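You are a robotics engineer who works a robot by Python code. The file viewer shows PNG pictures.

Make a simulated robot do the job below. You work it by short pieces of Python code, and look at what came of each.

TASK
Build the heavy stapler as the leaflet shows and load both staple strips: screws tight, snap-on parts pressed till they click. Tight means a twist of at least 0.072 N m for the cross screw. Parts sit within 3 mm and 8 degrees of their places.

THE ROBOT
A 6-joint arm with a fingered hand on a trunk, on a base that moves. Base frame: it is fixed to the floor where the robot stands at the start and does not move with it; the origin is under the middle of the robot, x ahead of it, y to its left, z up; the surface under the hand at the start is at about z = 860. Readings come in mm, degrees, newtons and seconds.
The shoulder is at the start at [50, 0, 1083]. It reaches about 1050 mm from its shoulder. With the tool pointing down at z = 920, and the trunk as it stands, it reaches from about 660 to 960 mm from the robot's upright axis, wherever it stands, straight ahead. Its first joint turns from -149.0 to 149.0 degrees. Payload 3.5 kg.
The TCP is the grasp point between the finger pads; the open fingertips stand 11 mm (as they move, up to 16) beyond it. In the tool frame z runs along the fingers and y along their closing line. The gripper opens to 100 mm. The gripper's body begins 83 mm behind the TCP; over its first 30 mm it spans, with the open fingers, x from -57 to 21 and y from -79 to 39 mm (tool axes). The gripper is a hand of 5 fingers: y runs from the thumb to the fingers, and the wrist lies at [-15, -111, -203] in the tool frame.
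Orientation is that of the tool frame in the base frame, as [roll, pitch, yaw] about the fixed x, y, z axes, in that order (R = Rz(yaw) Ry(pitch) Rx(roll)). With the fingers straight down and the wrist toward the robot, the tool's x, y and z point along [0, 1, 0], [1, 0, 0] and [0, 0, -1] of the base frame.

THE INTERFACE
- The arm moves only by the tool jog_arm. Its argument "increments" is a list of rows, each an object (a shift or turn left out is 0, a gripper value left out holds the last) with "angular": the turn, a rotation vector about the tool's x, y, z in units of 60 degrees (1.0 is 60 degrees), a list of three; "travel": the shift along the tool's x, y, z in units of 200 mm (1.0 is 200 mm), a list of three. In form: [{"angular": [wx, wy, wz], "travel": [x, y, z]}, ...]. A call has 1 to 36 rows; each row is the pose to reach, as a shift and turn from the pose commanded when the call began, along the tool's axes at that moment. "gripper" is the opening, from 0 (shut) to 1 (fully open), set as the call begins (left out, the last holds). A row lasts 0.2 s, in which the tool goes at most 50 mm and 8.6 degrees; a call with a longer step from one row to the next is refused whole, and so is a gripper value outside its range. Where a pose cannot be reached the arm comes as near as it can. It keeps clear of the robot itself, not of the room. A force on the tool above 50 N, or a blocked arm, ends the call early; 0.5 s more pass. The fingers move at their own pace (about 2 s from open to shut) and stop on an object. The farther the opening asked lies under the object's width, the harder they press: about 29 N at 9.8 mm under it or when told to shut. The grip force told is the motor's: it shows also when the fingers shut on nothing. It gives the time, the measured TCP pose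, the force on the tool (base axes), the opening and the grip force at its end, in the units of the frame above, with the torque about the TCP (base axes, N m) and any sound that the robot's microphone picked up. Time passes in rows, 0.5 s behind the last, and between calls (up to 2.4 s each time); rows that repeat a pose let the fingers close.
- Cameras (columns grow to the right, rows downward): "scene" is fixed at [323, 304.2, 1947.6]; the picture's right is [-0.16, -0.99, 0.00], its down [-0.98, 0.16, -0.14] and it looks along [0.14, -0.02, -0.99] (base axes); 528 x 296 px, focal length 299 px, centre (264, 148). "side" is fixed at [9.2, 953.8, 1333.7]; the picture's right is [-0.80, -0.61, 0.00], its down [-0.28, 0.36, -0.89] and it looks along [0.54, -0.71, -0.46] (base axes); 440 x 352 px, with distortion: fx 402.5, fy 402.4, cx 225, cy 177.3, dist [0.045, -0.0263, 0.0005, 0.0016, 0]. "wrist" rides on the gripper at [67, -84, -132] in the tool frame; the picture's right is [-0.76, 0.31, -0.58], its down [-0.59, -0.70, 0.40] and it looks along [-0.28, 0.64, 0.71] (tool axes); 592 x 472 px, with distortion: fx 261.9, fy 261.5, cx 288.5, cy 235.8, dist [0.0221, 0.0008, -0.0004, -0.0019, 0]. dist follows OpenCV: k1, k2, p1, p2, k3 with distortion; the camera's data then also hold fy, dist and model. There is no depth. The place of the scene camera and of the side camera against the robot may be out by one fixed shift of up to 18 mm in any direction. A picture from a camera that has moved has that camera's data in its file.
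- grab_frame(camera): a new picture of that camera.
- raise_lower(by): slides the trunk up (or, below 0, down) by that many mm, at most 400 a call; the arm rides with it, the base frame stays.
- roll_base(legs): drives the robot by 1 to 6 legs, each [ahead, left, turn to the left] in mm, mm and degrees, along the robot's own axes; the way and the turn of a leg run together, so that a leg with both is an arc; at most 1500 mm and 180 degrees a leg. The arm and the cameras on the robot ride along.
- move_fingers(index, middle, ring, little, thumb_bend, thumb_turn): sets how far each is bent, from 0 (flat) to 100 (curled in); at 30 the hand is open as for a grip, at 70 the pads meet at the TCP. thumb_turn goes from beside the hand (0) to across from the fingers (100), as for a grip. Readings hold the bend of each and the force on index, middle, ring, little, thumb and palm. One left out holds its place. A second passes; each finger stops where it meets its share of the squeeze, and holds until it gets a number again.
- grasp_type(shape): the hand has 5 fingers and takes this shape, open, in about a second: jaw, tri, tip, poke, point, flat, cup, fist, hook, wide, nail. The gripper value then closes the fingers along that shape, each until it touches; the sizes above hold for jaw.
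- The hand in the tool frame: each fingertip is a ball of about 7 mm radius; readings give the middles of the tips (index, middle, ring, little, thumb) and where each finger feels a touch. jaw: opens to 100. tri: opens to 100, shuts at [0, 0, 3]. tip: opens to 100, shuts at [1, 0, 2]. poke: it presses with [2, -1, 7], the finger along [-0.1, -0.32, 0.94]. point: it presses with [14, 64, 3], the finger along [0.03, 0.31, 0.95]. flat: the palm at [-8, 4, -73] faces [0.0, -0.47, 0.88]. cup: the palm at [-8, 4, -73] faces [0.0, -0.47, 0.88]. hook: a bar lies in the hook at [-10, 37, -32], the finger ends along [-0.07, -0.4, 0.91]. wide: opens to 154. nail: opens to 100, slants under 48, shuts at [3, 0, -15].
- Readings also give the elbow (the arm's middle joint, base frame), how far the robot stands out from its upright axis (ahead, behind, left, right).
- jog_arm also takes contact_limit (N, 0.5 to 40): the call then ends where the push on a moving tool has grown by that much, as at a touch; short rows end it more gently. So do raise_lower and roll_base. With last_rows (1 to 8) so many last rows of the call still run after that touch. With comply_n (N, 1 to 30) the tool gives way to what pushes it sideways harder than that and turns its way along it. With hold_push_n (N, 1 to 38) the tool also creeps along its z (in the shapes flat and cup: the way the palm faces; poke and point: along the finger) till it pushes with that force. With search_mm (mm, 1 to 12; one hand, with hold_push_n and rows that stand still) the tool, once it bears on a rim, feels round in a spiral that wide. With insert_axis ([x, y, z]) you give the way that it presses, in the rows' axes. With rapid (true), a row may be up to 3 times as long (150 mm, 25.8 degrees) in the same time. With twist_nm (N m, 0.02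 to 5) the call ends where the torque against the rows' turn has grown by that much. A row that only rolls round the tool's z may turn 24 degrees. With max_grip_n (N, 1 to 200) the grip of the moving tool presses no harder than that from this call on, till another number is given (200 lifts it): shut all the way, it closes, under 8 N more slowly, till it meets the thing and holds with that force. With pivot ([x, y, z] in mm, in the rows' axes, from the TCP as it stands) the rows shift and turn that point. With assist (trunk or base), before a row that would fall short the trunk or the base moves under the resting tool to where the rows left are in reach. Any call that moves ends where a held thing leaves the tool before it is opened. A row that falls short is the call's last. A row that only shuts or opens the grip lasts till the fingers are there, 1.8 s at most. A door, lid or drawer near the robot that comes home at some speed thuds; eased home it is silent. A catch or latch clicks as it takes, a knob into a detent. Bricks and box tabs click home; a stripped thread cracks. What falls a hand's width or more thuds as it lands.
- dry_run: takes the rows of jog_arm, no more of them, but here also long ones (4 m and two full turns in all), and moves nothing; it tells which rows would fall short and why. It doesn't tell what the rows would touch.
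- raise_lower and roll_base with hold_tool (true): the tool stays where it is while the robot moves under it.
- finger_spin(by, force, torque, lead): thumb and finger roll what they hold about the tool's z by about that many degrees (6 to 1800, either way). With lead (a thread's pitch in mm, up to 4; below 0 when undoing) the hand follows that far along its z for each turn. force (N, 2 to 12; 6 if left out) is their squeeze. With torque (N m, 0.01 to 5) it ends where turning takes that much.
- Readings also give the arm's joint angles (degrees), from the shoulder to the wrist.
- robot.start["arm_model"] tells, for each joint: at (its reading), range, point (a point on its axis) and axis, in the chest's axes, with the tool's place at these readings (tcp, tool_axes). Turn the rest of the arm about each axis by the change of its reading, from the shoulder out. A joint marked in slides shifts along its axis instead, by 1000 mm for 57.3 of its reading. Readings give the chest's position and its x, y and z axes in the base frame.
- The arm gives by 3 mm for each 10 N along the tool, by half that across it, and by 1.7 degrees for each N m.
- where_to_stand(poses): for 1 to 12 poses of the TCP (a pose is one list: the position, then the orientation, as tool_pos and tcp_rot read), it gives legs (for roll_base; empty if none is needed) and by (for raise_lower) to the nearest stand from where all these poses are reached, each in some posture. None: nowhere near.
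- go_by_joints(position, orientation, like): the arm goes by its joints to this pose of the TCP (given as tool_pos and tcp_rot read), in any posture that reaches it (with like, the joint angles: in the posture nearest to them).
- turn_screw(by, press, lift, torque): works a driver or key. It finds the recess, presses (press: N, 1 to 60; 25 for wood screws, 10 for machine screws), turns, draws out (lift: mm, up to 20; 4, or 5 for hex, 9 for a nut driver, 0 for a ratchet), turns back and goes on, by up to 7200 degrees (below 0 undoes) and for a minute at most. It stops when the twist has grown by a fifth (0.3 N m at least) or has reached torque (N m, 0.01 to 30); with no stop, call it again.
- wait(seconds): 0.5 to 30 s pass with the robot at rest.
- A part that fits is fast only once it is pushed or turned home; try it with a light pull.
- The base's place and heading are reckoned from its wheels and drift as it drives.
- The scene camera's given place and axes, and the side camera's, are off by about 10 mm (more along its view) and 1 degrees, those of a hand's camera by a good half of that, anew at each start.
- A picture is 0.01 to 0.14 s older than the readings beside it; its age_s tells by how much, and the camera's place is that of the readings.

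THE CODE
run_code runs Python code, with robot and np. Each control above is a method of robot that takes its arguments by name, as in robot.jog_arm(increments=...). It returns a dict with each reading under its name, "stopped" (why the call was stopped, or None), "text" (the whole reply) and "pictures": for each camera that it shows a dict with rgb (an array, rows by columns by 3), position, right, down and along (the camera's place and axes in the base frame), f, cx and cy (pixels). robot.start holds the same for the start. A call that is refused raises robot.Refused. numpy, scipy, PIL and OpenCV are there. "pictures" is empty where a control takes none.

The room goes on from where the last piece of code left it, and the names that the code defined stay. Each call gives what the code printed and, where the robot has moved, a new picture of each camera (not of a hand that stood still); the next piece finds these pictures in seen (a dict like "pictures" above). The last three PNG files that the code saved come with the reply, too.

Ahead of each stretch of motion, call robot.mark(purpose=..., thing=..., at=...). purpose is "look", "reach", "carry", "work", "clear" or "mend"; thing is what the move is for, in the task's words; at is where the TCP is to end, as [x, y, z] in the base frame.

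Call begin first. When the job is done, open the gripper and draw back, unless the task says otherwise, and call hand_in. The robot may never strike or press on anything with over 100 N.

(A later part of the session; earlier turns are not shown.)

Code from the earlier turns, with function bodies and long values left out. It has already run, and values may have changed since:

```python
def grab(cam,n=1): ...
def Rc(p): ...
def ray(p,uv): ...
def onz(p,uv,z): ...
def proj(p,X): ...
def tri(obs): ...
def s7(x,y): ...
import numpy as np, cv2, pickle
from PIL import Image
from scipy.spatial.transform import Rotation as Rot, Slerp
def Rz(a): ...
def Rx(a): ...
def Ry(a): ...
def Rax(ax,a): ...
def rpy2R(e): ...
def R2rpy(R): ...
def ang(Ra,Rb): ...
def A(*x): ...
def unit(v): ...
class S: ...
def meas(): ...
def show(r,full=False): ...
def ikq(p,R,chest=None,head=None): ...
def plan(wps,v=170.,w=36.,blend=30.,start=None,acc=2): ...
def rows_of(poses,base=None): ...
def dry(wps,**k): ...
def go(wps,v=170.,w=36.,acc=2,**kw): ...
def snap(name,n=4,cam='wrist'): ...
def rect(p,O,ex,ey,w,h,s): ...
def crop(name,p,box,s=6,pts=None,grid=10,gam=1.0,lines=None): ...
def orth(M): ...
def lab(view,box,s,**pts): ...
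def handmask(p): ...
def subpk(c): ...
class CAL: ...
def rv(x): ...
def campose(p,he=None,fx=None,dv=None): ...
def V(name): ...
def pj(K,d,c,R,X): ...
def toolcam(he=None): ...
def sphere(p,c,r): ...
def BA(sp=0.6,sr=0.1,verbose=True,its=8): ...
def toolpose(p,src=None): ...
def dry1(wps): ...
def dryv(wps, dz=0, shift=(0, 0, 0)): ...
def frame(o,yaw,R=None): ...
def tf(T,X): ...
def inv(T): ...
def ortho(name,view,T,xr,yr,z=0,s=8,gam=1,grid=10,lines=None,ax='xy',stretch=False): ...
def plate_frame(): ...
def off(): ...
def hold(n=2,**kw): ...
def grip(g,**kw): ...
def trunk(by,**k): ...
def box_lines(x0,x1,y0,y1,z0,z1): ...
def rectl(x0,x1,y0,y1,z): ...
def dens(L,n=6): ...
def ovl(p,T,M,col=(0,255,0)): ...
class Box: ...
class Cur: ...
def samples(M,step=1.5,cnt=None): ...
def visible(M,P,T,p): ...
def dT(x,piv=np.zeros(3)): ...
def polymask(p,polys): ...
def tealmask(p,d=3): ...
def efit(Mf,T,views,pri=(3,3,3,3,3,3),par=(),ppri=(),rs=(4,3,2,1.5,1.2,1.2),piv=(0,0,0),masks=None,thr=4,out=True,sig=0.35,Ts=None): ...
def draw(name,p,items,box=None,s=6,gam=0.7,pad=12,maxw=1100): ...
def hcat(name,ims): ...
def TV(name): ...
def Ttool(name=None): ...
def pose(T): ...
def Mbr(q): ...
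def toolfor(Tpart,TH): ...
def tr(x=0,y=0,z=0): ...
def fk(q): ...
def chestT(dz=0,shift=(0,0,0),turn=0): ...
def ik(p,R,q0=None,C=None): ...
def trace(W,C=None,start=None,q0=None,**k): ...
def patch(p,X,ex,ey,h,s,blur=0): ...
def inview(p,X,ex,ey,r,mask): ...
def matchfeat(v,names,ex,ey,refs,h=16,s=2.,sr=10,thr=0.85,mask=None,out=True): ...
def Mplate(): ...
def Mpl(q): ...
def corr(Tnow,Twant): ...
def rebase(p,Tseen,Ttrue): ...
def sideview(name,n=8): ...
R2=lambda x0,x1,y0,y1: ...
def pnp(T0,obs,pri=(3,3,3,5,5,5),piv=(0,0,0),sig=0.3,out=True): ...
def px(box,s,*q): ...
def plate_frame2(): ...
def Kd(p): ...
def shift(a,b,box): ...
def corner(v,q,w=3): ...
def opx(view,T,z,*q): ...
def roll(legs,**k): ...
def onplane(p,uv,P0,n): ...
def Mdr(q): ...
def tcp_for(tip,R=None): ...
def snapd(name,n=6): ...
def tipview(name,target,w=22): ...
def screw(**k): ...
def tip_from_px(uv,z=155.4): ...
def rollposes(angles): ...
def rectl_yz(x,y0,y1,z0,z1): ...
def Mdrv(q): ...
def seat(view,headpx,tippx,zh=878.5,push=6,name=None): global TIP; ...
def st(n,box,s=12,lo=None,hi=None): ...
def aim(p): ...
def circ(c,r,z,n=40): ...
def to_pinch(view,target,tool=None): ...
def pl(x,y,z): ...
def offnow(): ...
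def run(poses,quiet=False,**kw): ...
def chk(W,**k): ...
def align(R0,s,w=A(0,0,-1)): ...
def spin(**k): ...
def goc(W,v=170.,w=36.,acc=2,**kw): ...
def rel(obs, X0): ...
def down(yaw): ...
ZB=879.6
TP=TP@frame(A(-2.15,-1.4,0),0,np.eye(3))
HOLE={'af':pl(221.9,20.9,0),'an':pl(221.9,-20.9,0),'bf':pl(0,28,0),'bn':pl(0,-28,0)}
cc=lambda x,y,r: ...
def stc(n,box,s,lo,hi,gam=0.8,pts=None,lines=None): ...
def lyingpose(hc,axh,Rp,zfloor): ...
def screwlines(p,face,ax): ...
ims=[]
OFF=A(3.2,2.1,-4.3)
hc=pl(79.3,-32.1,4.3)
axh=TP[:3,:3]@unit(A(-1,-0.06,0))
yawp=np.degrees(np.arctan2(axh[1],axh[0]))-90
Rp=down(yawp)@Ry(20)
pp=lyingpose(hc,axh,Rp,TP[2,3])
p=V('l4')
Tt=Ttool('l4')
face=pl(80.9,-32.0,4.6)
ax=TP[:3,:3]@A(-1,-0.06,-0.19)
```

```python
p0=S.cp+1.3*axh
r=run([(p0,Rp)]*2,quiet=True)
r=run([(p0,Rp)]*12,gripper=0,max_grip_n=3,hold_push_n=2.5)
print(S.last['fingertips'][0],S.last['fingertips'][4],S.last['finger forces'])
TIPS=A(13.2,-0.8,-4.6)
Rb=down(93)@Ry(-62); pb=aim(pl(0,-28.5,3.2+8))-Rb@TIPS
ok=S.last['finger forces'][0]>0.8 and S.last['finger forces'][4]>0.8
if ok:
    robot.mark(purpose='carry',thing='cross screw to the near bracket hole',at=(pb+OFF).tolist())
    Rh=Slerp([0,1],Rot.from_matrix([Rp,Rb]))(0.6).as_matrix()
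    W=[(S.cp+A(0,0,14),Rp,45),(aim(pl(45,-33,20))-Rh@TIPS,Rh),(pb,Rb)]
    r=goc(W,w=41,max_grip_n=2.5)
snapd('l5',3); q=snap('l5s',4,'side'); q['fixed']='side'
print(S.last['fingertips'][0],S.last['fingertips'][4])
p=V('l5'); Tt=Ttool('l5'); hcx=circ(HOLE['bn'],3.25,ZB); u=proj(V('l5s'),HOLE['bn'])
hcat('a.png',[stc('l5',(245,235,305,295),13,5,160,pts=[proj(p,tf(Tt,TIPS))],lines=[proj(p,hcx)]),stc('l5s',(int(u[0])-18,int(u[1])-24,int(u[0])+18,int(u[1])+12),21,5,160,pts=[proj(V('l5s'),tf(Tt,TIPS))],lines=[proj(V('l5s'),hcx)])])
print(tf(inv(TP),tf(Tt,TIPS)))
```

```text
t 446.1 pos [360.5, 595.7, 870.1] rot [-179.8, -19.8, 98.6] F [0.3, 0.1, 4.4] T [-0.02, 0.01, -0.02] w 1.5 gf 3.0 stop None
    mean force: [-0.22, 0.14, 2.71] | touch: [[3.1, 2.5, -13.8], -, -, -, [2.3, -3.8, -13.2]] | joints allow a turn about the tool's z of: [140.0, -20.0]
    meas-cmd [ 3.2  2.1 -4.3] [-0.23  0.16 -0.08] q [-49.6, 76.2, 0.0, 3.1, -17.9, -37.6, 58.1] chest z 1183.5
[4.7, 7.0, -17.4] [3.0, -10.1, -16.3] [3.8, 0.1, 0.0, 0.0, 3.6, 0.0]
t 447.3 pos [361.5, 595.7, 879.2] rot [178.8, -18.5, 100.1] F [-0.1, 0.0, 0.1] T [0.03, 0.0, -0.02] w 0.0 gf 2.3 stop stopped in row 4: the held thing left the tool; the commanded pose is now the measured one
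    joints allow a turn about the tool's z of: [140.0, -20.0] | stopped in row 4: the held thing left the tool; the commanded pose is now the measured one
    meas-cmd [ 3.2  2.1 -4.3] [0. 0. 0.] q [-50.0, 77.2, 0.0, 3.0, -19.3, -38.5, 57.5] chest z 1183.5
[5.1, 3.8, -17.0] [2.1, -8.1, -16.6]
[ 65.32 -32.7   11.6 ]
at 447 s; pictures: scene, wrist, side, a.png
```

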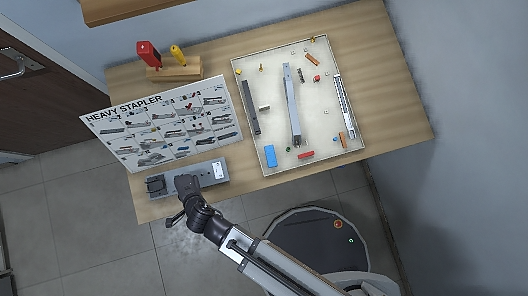

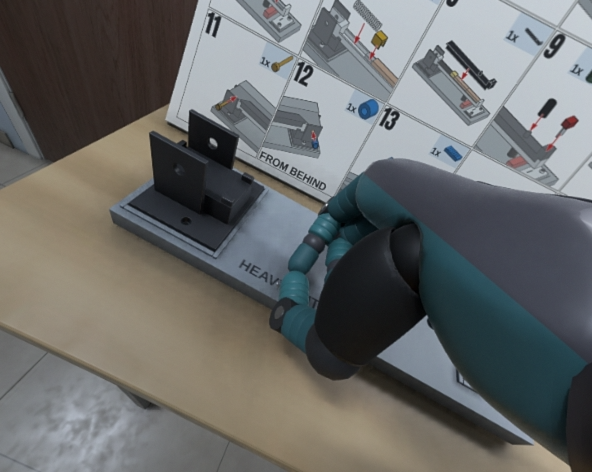

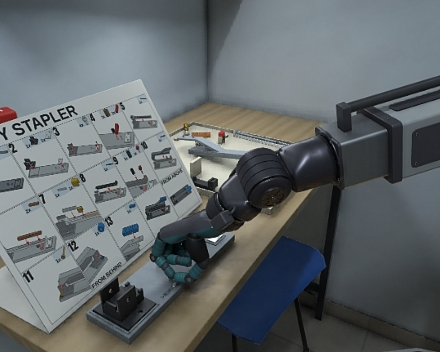

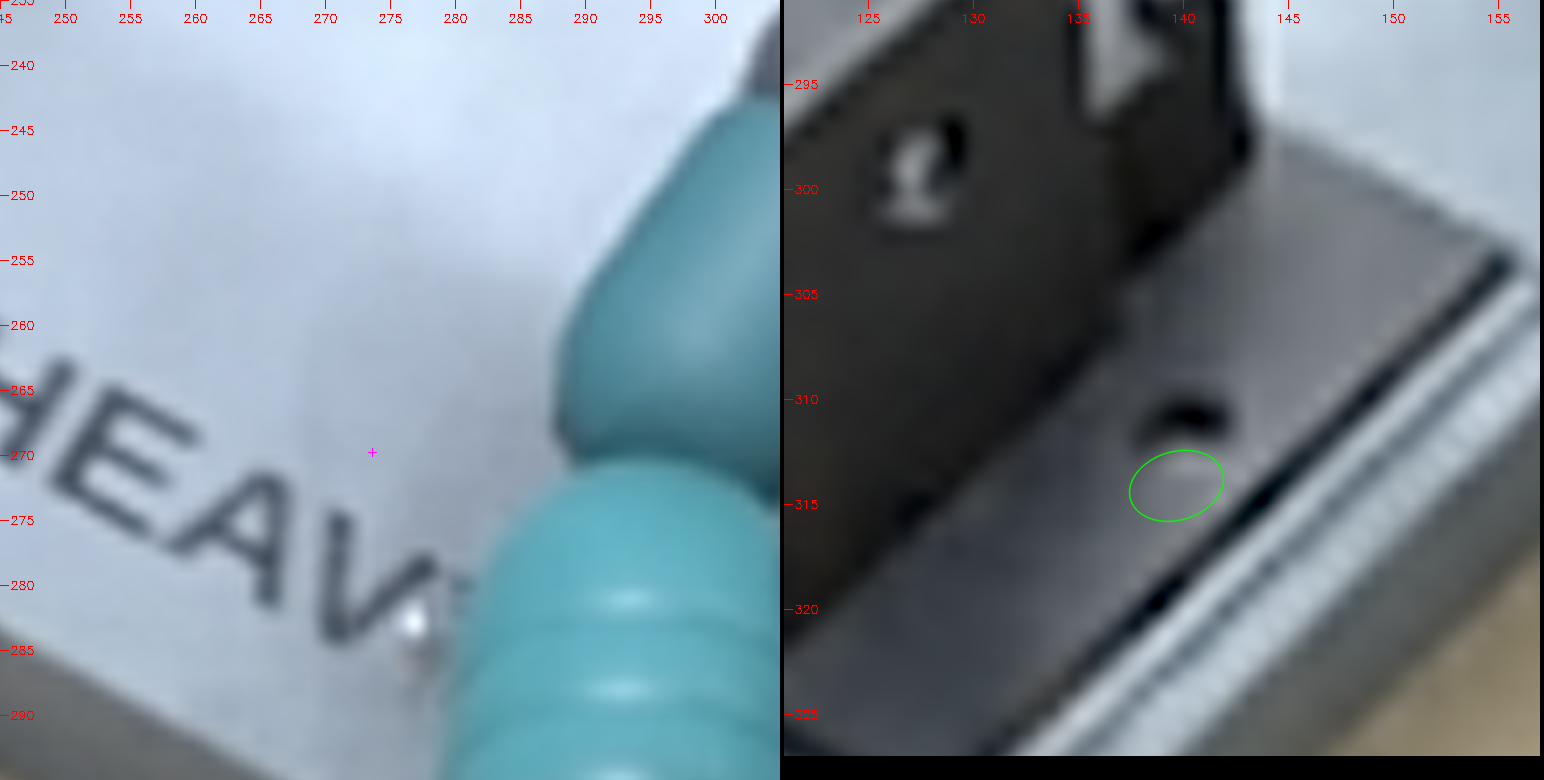

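```python
robot.mark(purpose='mend',thing='cross screw lying on the plate',at=[362,595,884])
Rp=down(8.8)@Ry(25)
r=goc([(S.cp+A(0,0,22),Rp)],v=80,max_grip_n=200)
r=robot.grasp_type(shape='tip'); S.last=r; print(r['fingertips'])
snapd('l6',6)
ortho('b.png','l6',TP,(55,100),(-48,-15),z=3.5,s=20,grid=5)
Image.fromarray(st('l6',(245,245,315,305),14,20,220)).save('a.png')
```

```text
t 448.6 pos [360.9, 597.4, 901.2] rot [179.9, -25.1, 99.2] F [0.5, 0.4, -0.6] T [0.03, 0.0, 0.0] w 0.0 gf 23.0 stop None
    joints allow a turn about the tool's z of: [140.0, -20.0]
    meas-cmd [ 2.6  3.8 -4.3] [ 0.11 -0.07  0.36] q [-48.2, 78.5, 0.0, 2.3, -11.8, -35.8, 54.6] chest z 1183.5
[[0.7, 53.5, -0.6], [-9.4, -12.9, -34.3], [-23.9, -17.4, -46.1], [-33.0, -16.5, -53.5], [1.6, -51.6, 3.1]]
at 450 s; pictures: scene, wrist, side, b.png, a.png
```

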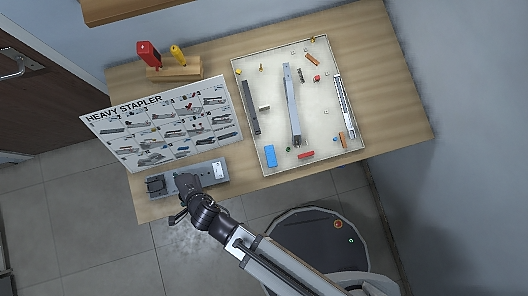

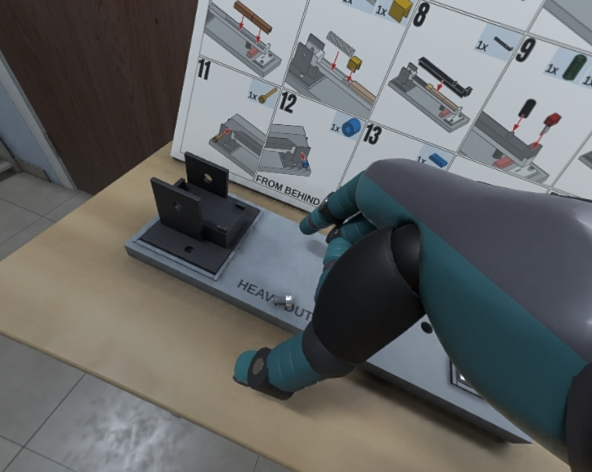

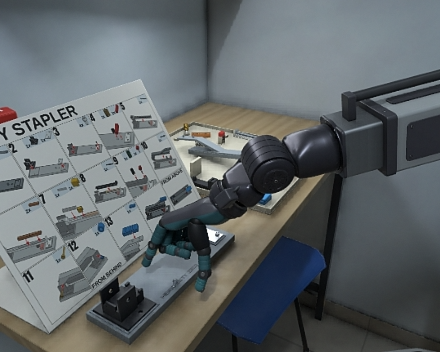

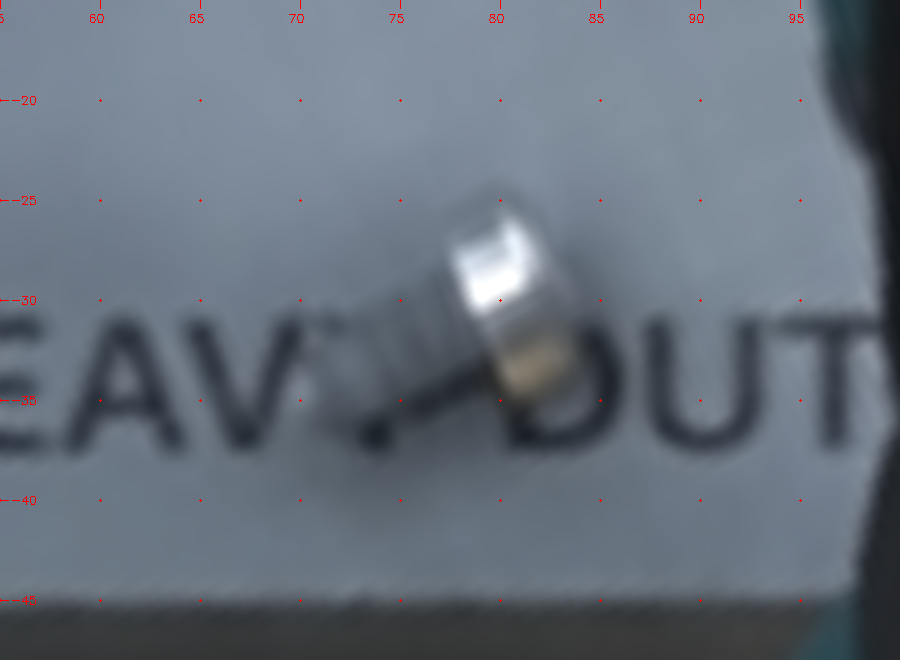

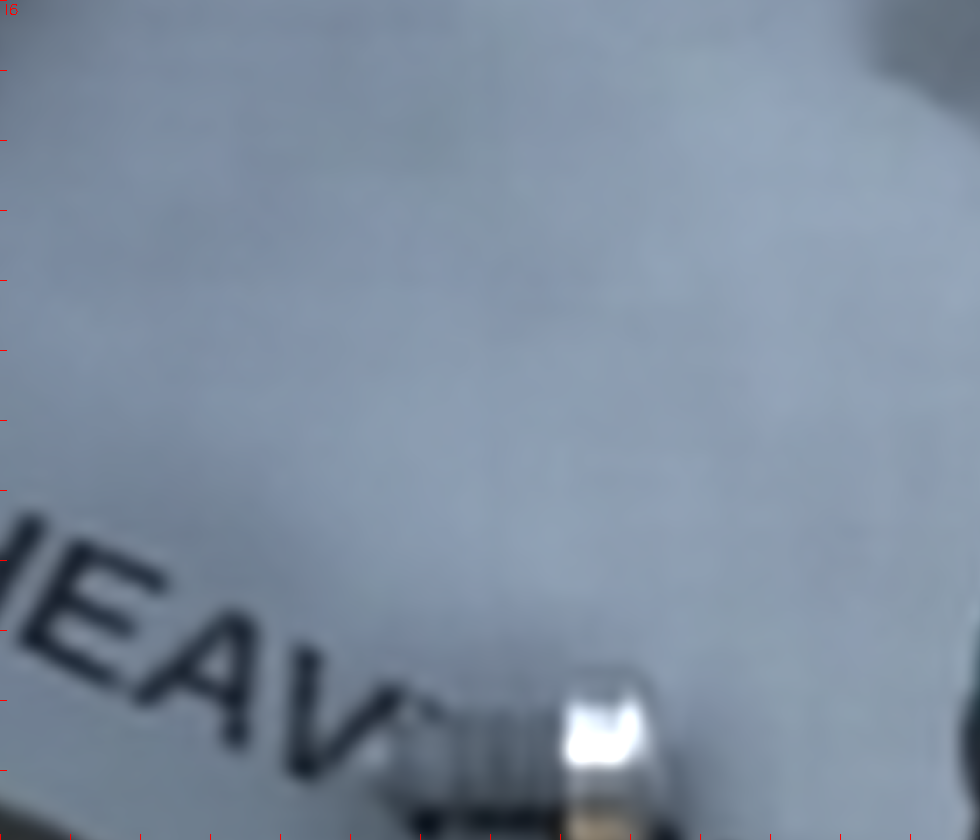

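```python
OFF=A(2.9,2.8,-4.1)
hc=pl(80.7,-30.4,4.35); axh=TP[:3,:3]@unit(A(-0.927,-0.375,0))
yawp=np.degrees(np.arctan2(axh[1],axh[0]))-90-3; Rp=down(yawp)@Ry(25)@Rx(-1.5)
BT=A(0.6,-0.3,2.2); pp=hc+A(0,0,2.65)-Rp@BT; print(yawp,pp,ikq(pp,Rp),Rp[2])
r=goc([(aim(pp)+A(0,0,14),Rp,30),(aim(pp)+A(0,0,9),Rp,8)],acc=1,gripper=0.14)
r=run([(aim(pp)+A(0,0,z),Rp) for z in np.r_[7,5,3.5,np.arange(2.5,-4,-0.8)]],contact_limit=1.2)
snapd('l7',6); p=V('l7'); Tt=Ttool('l7'); t=np.array(S.last['fingertips'])
print('head in tool',tf(inv(Tt),hc),t[[0,4]],S.last['finger forces'])
print('balls in plate',tf(inv(TP),tf(Tt,t[0])),tf(inv(TP),tf(Tt,t[4])))
face=hc-1.65*axh+A(0,0,.3); ax=axh+A(0,0,-0.19)
u=proj(p,hc); b=(int(u[0])-35,int(u[1])-30,int(u[0])+25,int(u[1])+30)
hcat('a.png',[stc('l7',b,14,20,220,lines=screwlines(p,face,ax),pts=[proj(p,tf(Tt,t[i])) for i in(0,4)]),st('l7',b,14,20,220)])
```

```text
24.336925682226365 [363.83 590.5  885.12] {'L': 525, 'el': np.float64(-13.6), 'az': np.float64(43.5), 'j6': np.float64(32.5), 'ok': True} [ 0.42  0.02 -0.91]
t 451.4 pos [361.8, 590.3, 894.8] rot [178.2, -25.3, 114.6] F [-0.2, 0.0, 0.5] T [0.03, 0.0, 0.01] w 18.1 gf 3.4 stop None
    joints allow a turn about the tool's z of: [150.0, -180.0]
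    meas-cmd [ 2.07  2.8  -3.42] [ 0.39 -0.12  0.14] q [-43.5, 77.4, 0.0, 2.4, 11.7, -33.1, 20.9] chest z 1183.5
t 453.7 pos [361.4, 590.7, 886.3] rot [178.5, -25.3, 114.4] F [0.3, -0.2, -0.6] T [0.02, 0.01, 0.0] w 13.4 gf 0.0 stop stopped in row 9: the force on the tool changed by as much as was asked; the commanded pose now lies on the row's line, as far along as the tool got
    joints allow a turn about the tool's z of: [150.0, -180.0] | stopped in row 9: the force on the tool changed by as much as was asked; the commanded pose now lies on the row's line, as far along as the tool got
    meas-cmd [ 2.9  2.8 -4.1] [0.27 0.12 0.06] q [-43.5, 76.5, 0.0, 2.5, 12.0, -32.3, 20.7] chest z 1183.5
head in tool [-1.54  0.75  5.54] [[  1.   13.8   3.4]
 [  0.1 -15.5   3. ]] [0.0, 0.0, 0.0, 0.0, 0.1, 0.0]
balls in plate [ 75.27 -18.54   7.68] [ 85.48 -46.01   6.95]
at 454 s; pictures: scene, wrist, side, a.png
```

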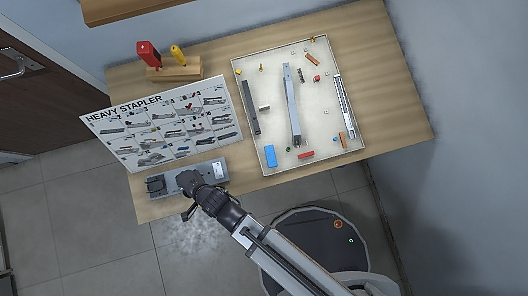

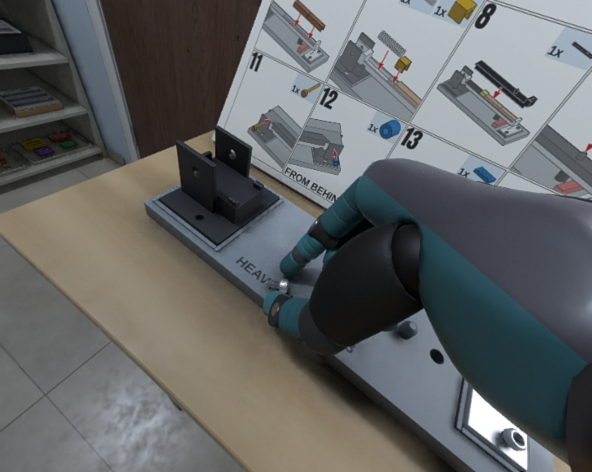

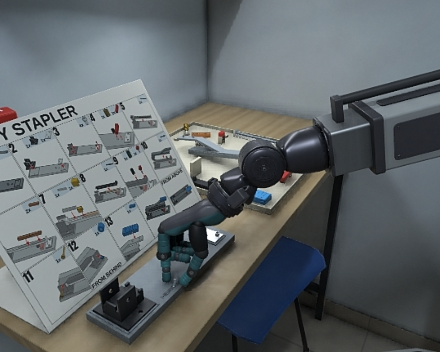

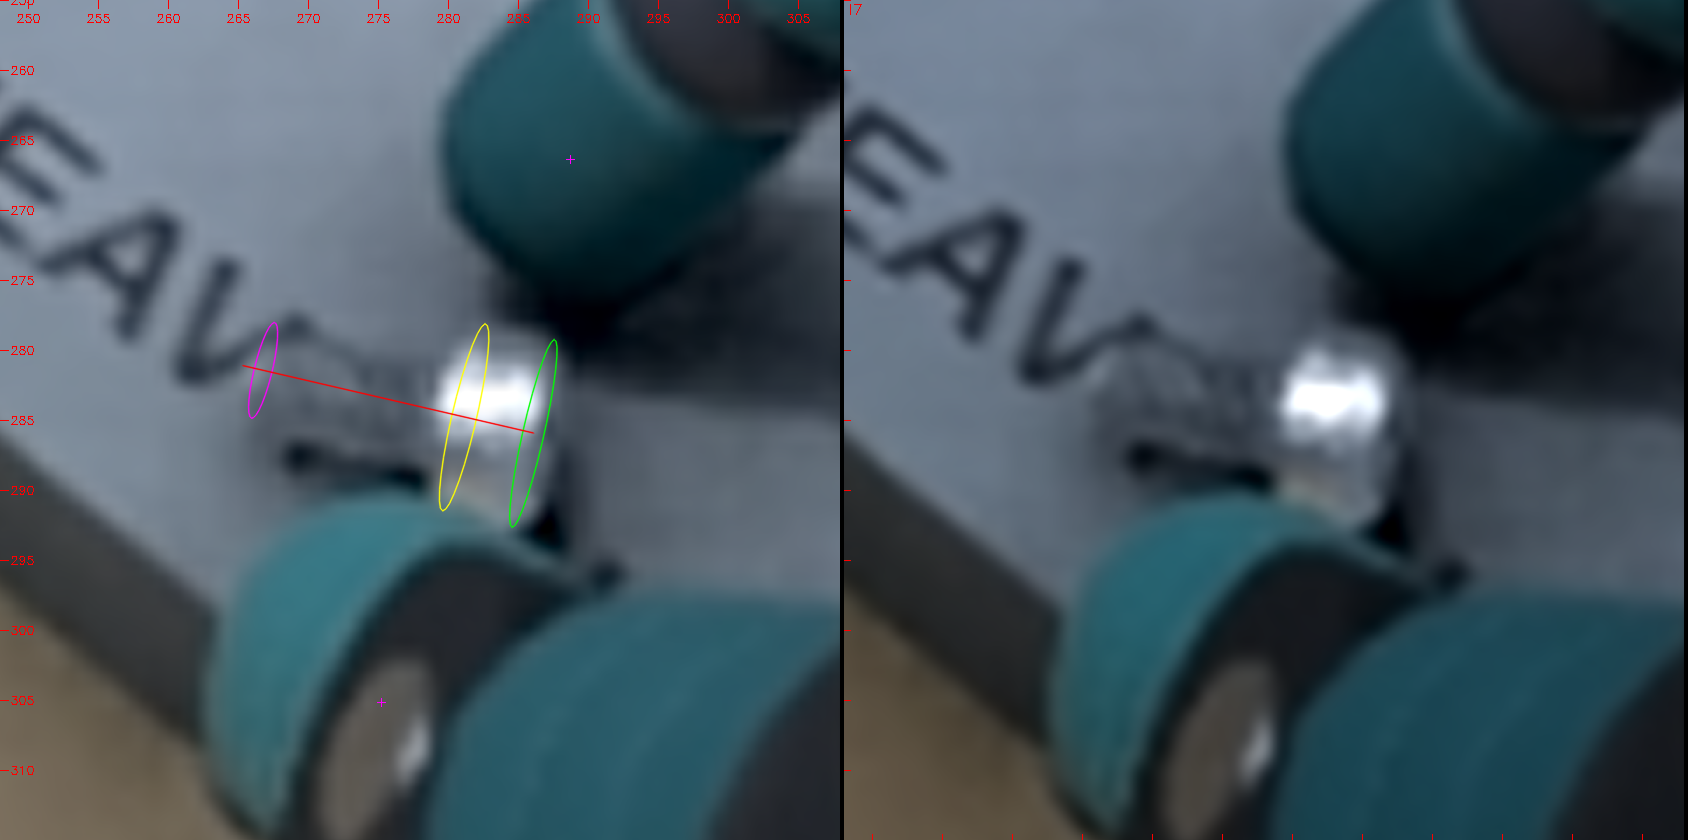

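```python
lat=np.cross(axh,A(0,0,1)); lat*=np.sign(lat@TP[:3,1])
p0=S.cp+1.5*lat-0.8*axh+A(0,0,-1.2)
r=run([(p0,Rp)]*2)
print(S.last['finger forces'])
r=run([(p0,Rp)]*12,gripper=0,max_grip_n=1.5)
t=np.array(S.last['fingertips']); print(t[[0,4]],S.last['finger forces'])
snapd('l8',3)
r=run([(p0+A(0,0,z),Rp) for z in(1.5,4,8,12)])
t=np.array(S.last['fingertips']); print(t[[0,4]],S.last['finger forces'])
snapd('l9',3); q=snap('l9s',4,'side'); q['fixed']='side'; u=proj(V('l9s'),tf(Ttool('l9'),A(5,0,4)))
hcat('a.png',[st('l8',b,10,20,220),st('l9',b,10,20,220),st('l9s',(int(u[0])-15,int(u[1])-17,int(u[0])+15,int(u[1])+13),20,10,200)])
```

```text
t 454.1 pos [363.9, 589.5, 887.0] rot [178.5, -25.3, 114.4] F [-1.0, -1.3, 2.4] T [-0.07, 0.02, 0.01] w 13.8 gf 0.1 stop None
    touch: [-, -, -, -, [-3.2, -14.8, 9.9]] | joints allow a turn about the tool's z of: [160.0, -180.0]
    meas-cmd [ 3.7   1.62 -2.2 ] [0.27 0.12 0.06] q [-43.4, 76.5, 0.0, 2.6, 12.2, -32.3, 20.4] chest z 1183.6
[0.0, 0.1, 0.0, 0.0, 3.0, 0.1]
t 458.1 pos [363.7, 589.3, 887.2] rot [178.5, -25.3, 114.4] F [-1.9, -1.2, 3.5] T [-0.02, 0.1, -0.01] w 3.8 gf 1.9 stop None
    mean force: [-1.94, -0.95, 3.48] | touch: [-, -, -, -, [-2.6, -14.5, 9.8]] | joints allow a turn about the tool's z of: [160.0, -180.0]
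    meas-cmd [ 3.5   1.42 -2.  ] [0.27 0.12 0.06] q [-43.4, 76.5, 0.0, 2.6, 12.2, -32.5, 20.4] chest z 1183.9
[[  2.3   7.    1.6]
 [  0.9 -14.3   2.2]] [0.3, 0.1, 0.0, 0.1, 5.8, 0.1]
t 459.3 pos [364.3, 591.7, 891.8] rot [178.1, -25.3, 114.5] F [0.0, -0.1, 1.2] T [-0.03, 0.0, 0.01] w 3.1 gf 1.5 stop stopped in row 4: the held thing left the tool; the commanded pose is now the measured one
    joints allow a turn about the tool's z of: [150.0, -180.0] | stopped in row 4: the held thing left the tool; the commanded pose is now the measured one
    meas-cmd [ 2.9  2.8 -4.1] [ 0.42 -0.21 -0.01] q [-43.4, 76.9, 0.0, 2.5, 12.0, -32.7, 20.6] chest z 1183.9
[[ 2.   5.1  1.2]
 [ 0.7 -9.9  2. ]] [0.3, 0.0, 0.0, 0.0, 0.0, 0.1]
at 459 s; pictures: scene, wrist, side, a.png
```

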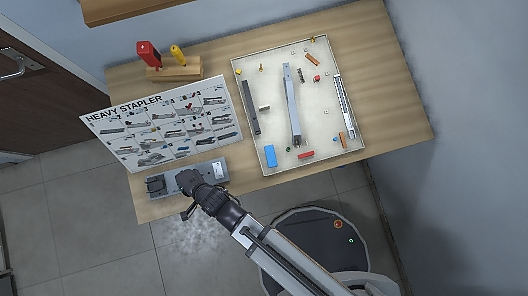

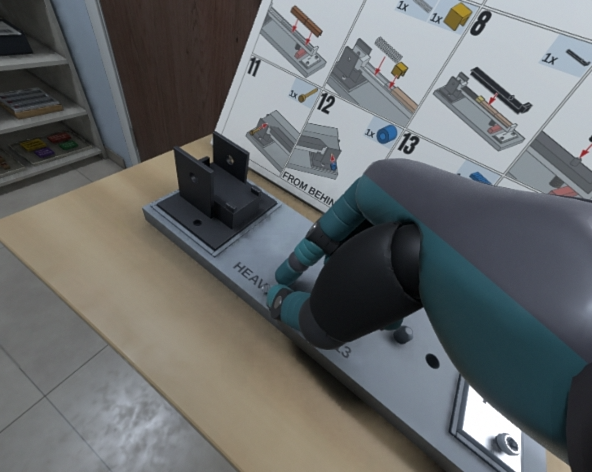

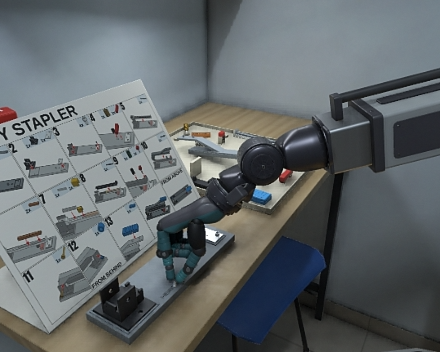

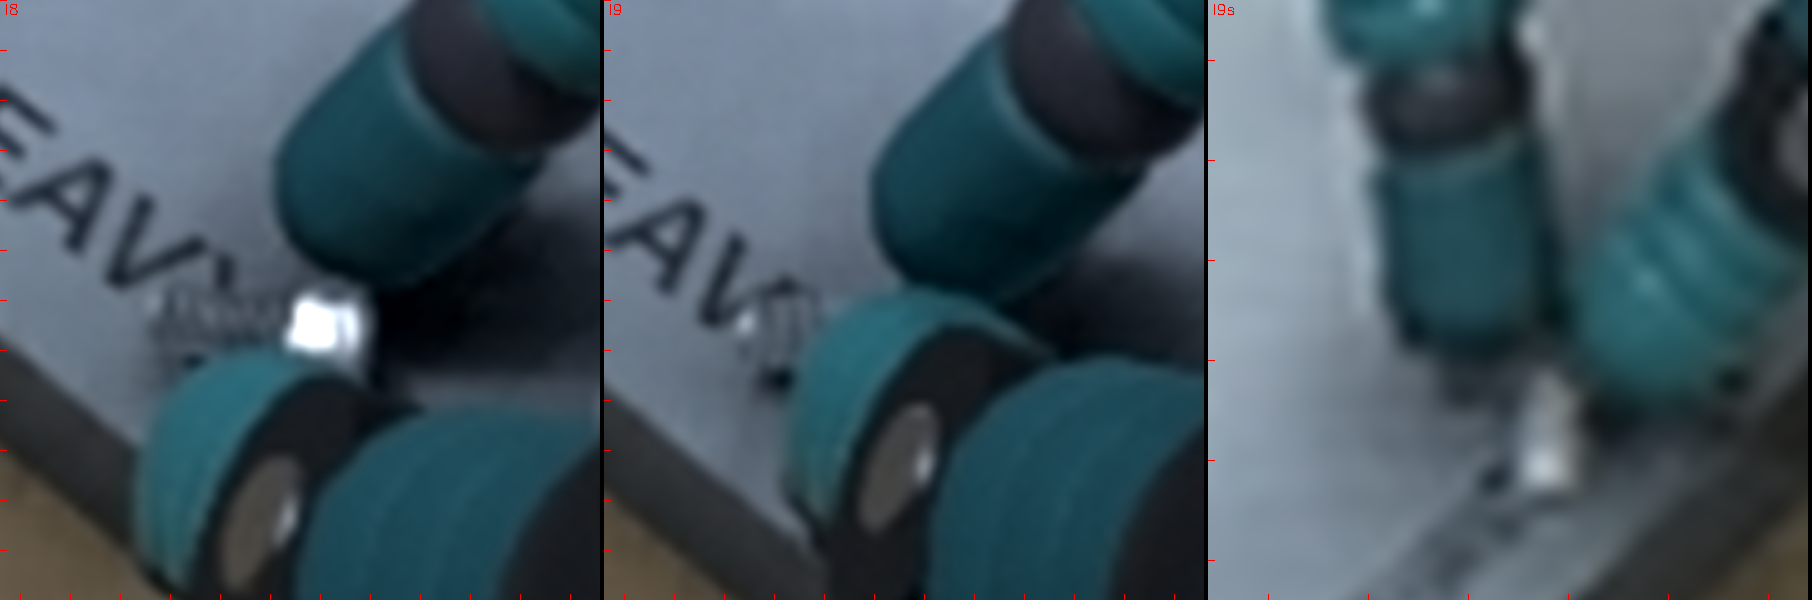

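```python
OFF=A(3.0,2.3,-3.8)
Rp=down(yawp)@Ry(25)@Rx(7)
BT=A(0.9,-0.2,2.2); pp=hc+A(0,0,3.4)-Rp@BT; print(pp,Rp[2],S.cp,aim(pp))
r=run([(0.5*(S.cp+aim(pp)+A(0,0,7)),Slerp([0,1],Rot.from_matrix([S.cR,Rp]))(0.5).as_matrix())]+[(aim(pp)+A(0,0,7),Rp)]*3,gripper=0.12,max_grip_n=200,quiet=True)
r=run([(aim(pp)+A(0,0,z),Rp) for z in np.r_[5,3.5,np.arange(2.5,-4,-0.7)]],contact_limit=1.2)
def lookpinch(n,hc,axh):
    snapd(n,6); p=V(n); Tt=Ttool(n); t=np.array(S.last['fingertips'])
    print('head in tool',tf(inv(Tt),hc),t[[0,4]],S.last['finger forces'])
    print('balls in plate',tf(inv(TP),tf(Tt,t[0])),tf(inv(TP),tf(Tt,t[4])))
    face=hc-1.65*axh+A(0,0,.3); ax=axh+A(0,0,-0.19)
    u=proj(p,hc); b=(int(u[0])-35,int(u[1])-30,int(u[0])+25,int(u[1])+30)
    hcat('a.png',[stc(n,b,14,20,220,lines=screwlines(p,face,ax),pts=[proj(p,tf(Tt,t[i])) for i in(0,4)]),st(n,b,14,20,220)])
lookpinch('l10',hc,axh); print(S.cp-aim(pp))
```

```text
[364.14 590.36 885.7 ] [ 0.42 -0.11 -0.9 ] [361.4 588.9 895.9] [359.94 587.86 889.5 ]
t 461.7 pos [364.1, 589.9, 886.6] rot [-173.3, -25.3, 114.6] F [0.1, 0.5, 1.2] T [0.03, -0.01, 0.01] w 11.0 gf 0.2 stop stopped in row 4: the force on the tool changed by as much as was asked; the commanded pose now lies on the row's line, as far along as the tool got
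    touch: [[-4.8, 15.4, 8.7], -, -, -, -] | joints allow a turn about the tool's z of: [140.0, -160.0] | stopped in row 4: the force on the tool changed by as much as was asked; the commanded pose now lies on the row's line, as far along as the tool got
    meas-cmd [ 3.   2.3 -3.8] [ 0.39 -0.12  0.14] q [-41.6, 78.7, 0.0, 3.9, 17.6, -43.0, 15.0] chest z 1183.9
head in tool [-0.42 -0.22  6.85] [[  0.4  12.6   3. ]
 [ -0.2 -13.6   3.6]] [1.5, 0.0, 0.0, 0.0, 0.1, 0.1]
balls in plate [ 76.58 -17.88   6.8 ] [ 86.71 -41.97   8.78]
[ 1.16 -0.26  0.9 ]
at 462 s; pictures: scene, wrist, side, a.png
```

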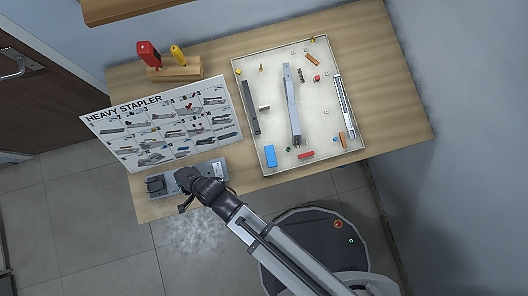

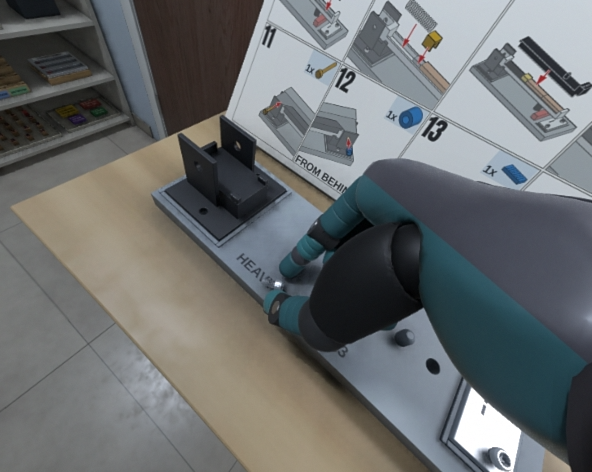

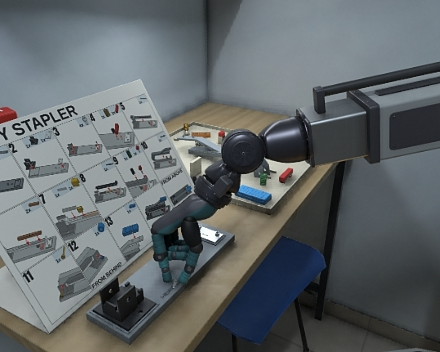

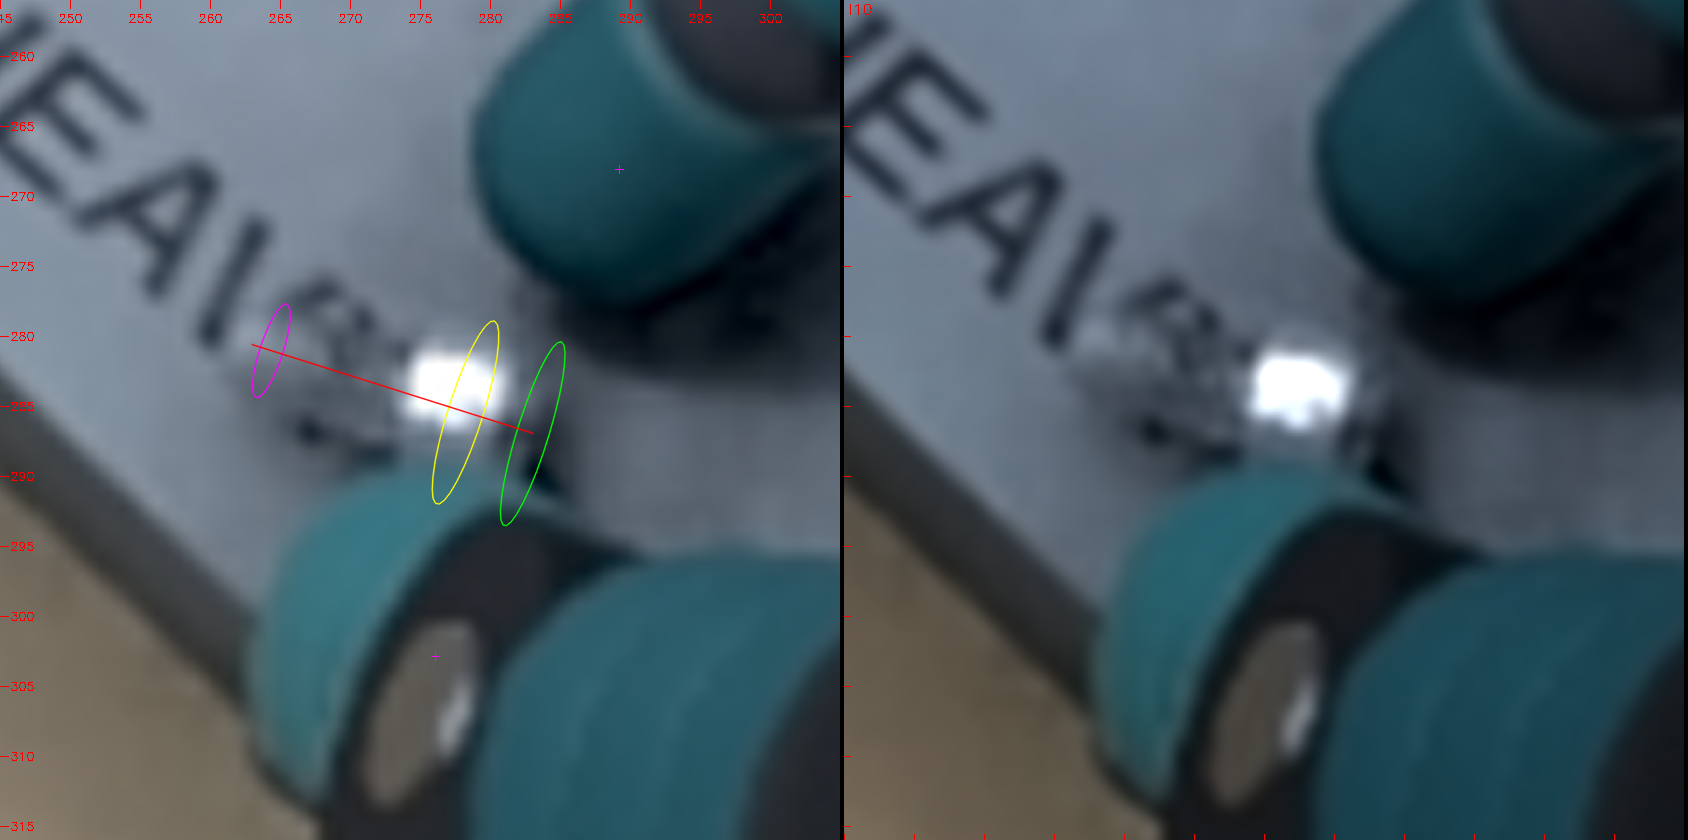

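```python
p0=S.cp+1.8*axh
r=run([(p0+A(0,0,0.6),Rp)]*2+[(p0+A(0,0,0.3),Rp)],quiet=True)
r=run([(p0+A(0,0,0.3),Rp)]*3+[(p0+A(0,0,-0.1),Rp)]*7,gripper=0,max_grip_n=2)
t=np.array(S.last['fingertips']); print(t[[0,4]],S.last['finger forces'])
snapd('l11',3)
ff=S.last['finger forces']
if ff[0]>0.8 and ff[4]>0.8:
    r=run([(p0+A(0,0,z),Rp) for z in(1.5,4,8,12)])
t=np.array(S.last['fingertips']); print(t[[0,4]],S.last['finger forces'])
snapd('l12',3); q=snap('l12s',4,'side'); q['fixed']='side'; u=proj(V('l12s'),tf(Ttool('l12'),A(5,0,4)))
b=(245,255,305,315)
hcat('a.png',[st('l11',b,10,20,220),st('l12',b,10,20,220),st('l12s',(int(u[0])-15,int(u[1])-17,int(u[0])+15,int(u[1])+13),20,10,200)])
```

```text
t 464.1 pos [361.8, 592.4, 887.8] rot [-173.2, -25.2, 114.5] F [-0.6, -0.1, 1.6] T [0.02, -0.05, 0.03] w 8.4 gf 1.8 stop stopped in row 3: the held thing left the tool; the commanded pose is now the measured one
    touch: [[-5.3, 17.4, 9.0], -, -, -, -] | joints allow a turn about the tool's z of: [140.0, -160.0] | stopped in row 3: the held thing left the tool; the commanded pose is now the measured one
    meas-cmd [ 3.   2.3 -3.8] [ 0.26 -0.08  0.08] q [-41.9, 78.8, 0.0, 3.8, 17.3, -43.0, 15.5] chest z 1183.9
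[[ 0.7 14.8  3.6]
 [ 1.4 -6.2  3.1]] [0.9, 0.0, 0.1, 0.0, 0.2, 0.0]
[[ 0.7 14.8  3.6]
 [ 1.4 -6.2  3.1]] [0.9, 0.0, 0.1, 0.0, 0.2, 0.0]
at 464 s; pictures: scene, wrist, side, a.png
```

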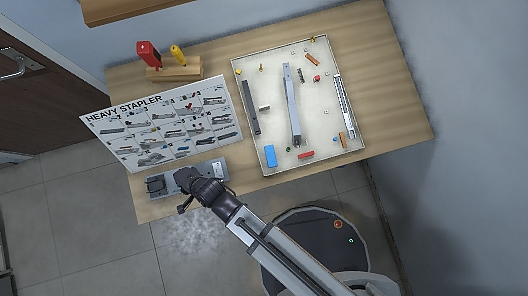

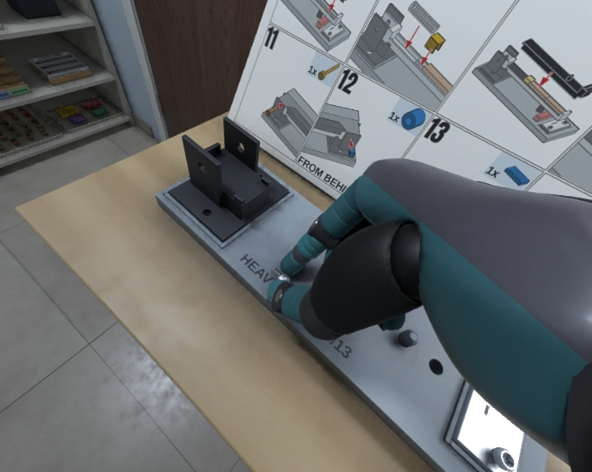

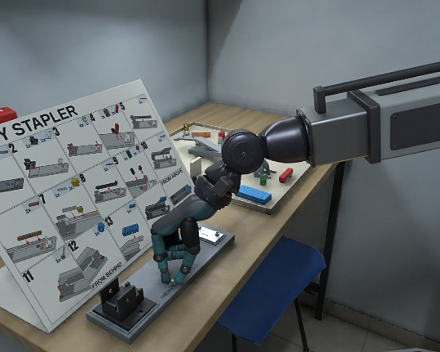

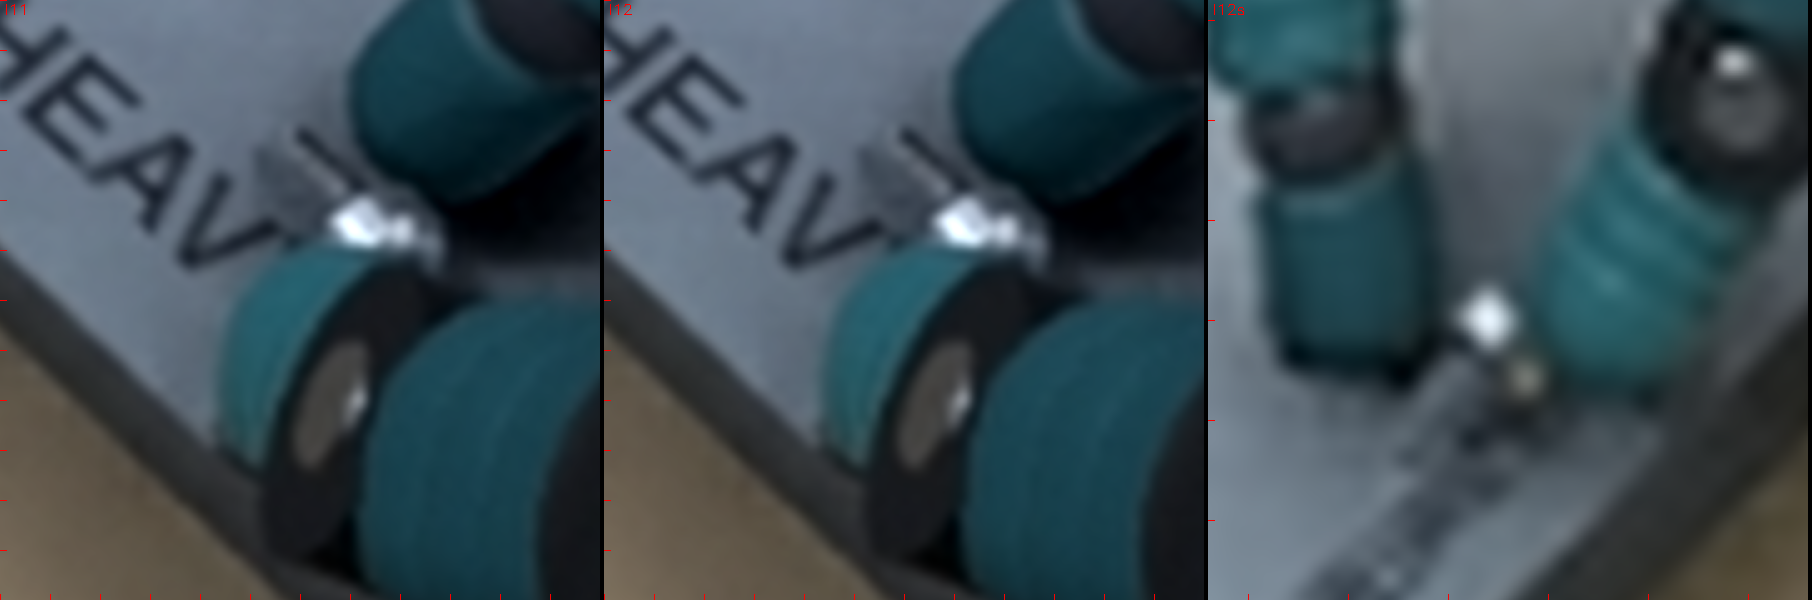

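```python
p=V('l12'); Tt=Ttool('l12')
h1=onz(p,(283,278),TP[2,3]+4.35); t1=onz(p,(271.3,269.8),TP[2,3]+2.3); print(tf(inv(TP),h1),tf(inv(TP),t1))
hc=h1; axh=unit((t1-h1)*A(1,1,0)); yawp=np.degrees(np.arctan2(axh[1],axh[0]))-90-2; print(yawp)
Rp=down(yawp)@Ry(22)@Rx(5)
# keep the height of the ball midpoint, plus 0.9 mm
bm=tf(Tt,A(0.6,-0.3,3.0)); want=A(hc[0],hc[1],bm[2]+0.9)
Tn=frame(want-Rp@A(0.6,-0.3,3.0),0,Rp)
pn=S.cp+(Tn[:3,3]-Tt[:3,3]); print(pn-S.cp)
r=run([(S.cp+A(0,0,1.5),S.cR)]*2,gripper=0.17,max_grip_n=200,quiet=True)
r=goc([(pn+A(0,0,1),Rp)],acc=1)
r=run([(pn,Rp)]*2,gripper=0.12)
lookpinch('l13',hc,axh)
```

```text
[ 75.18 -26.34   4.35] [ 65.15 -26.76   2.3 ]
5.690559559577196
[4.28 3.71 1.01]
t 466.4 pos [366.2, 594.6, 890.8] rot [-174.9, -22.5, 95.8] F [-0.6, 0.4, -0.3] T [0.02, -0.02, 0.0] w 16.9 gf 0.1 stop None
    joints allow a turn about the tool's z of: [140.0, -200.0]
    meas-cmd [ 3.12  0.79 -2.81] [0.49 0.14 0.15] q [-47.5, 79.1, 0.0, 3.3, -9.6, -41.5, 53.4] chest z 1183.9
t 467.4 pos [366.3, 594.6, 888.9] rot [-175.0, -22.4, 95.9] F [0.0, -0.6, 0.3] T [-0.02, 0.01, 0.01] w 19.7 gf 0.0 stop None
    joints allow a turn about the tool's z of: [140.0, -200.0]
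    meas-cmd [ 3.22  0.79 -3.71] [0.4  0.04 0.21] q [-47.5, 78.9, 0.0, 3.3, -9.5, -41.4, 53.3] chest z 1183.9
head in tool [-0.33  0.3   9.08] [[  1.4  14.1   3.2]
 [ -0.1 -14.    3.1]] [0.0, 0.1, 0.0, 0.0, 0.0, 0.0]
balls in plate [ 75.21 -12.08   9.29] [ 77.86 -40.03  11.12]
at 472 s; pictures: scene, wrist, side, a.png
```

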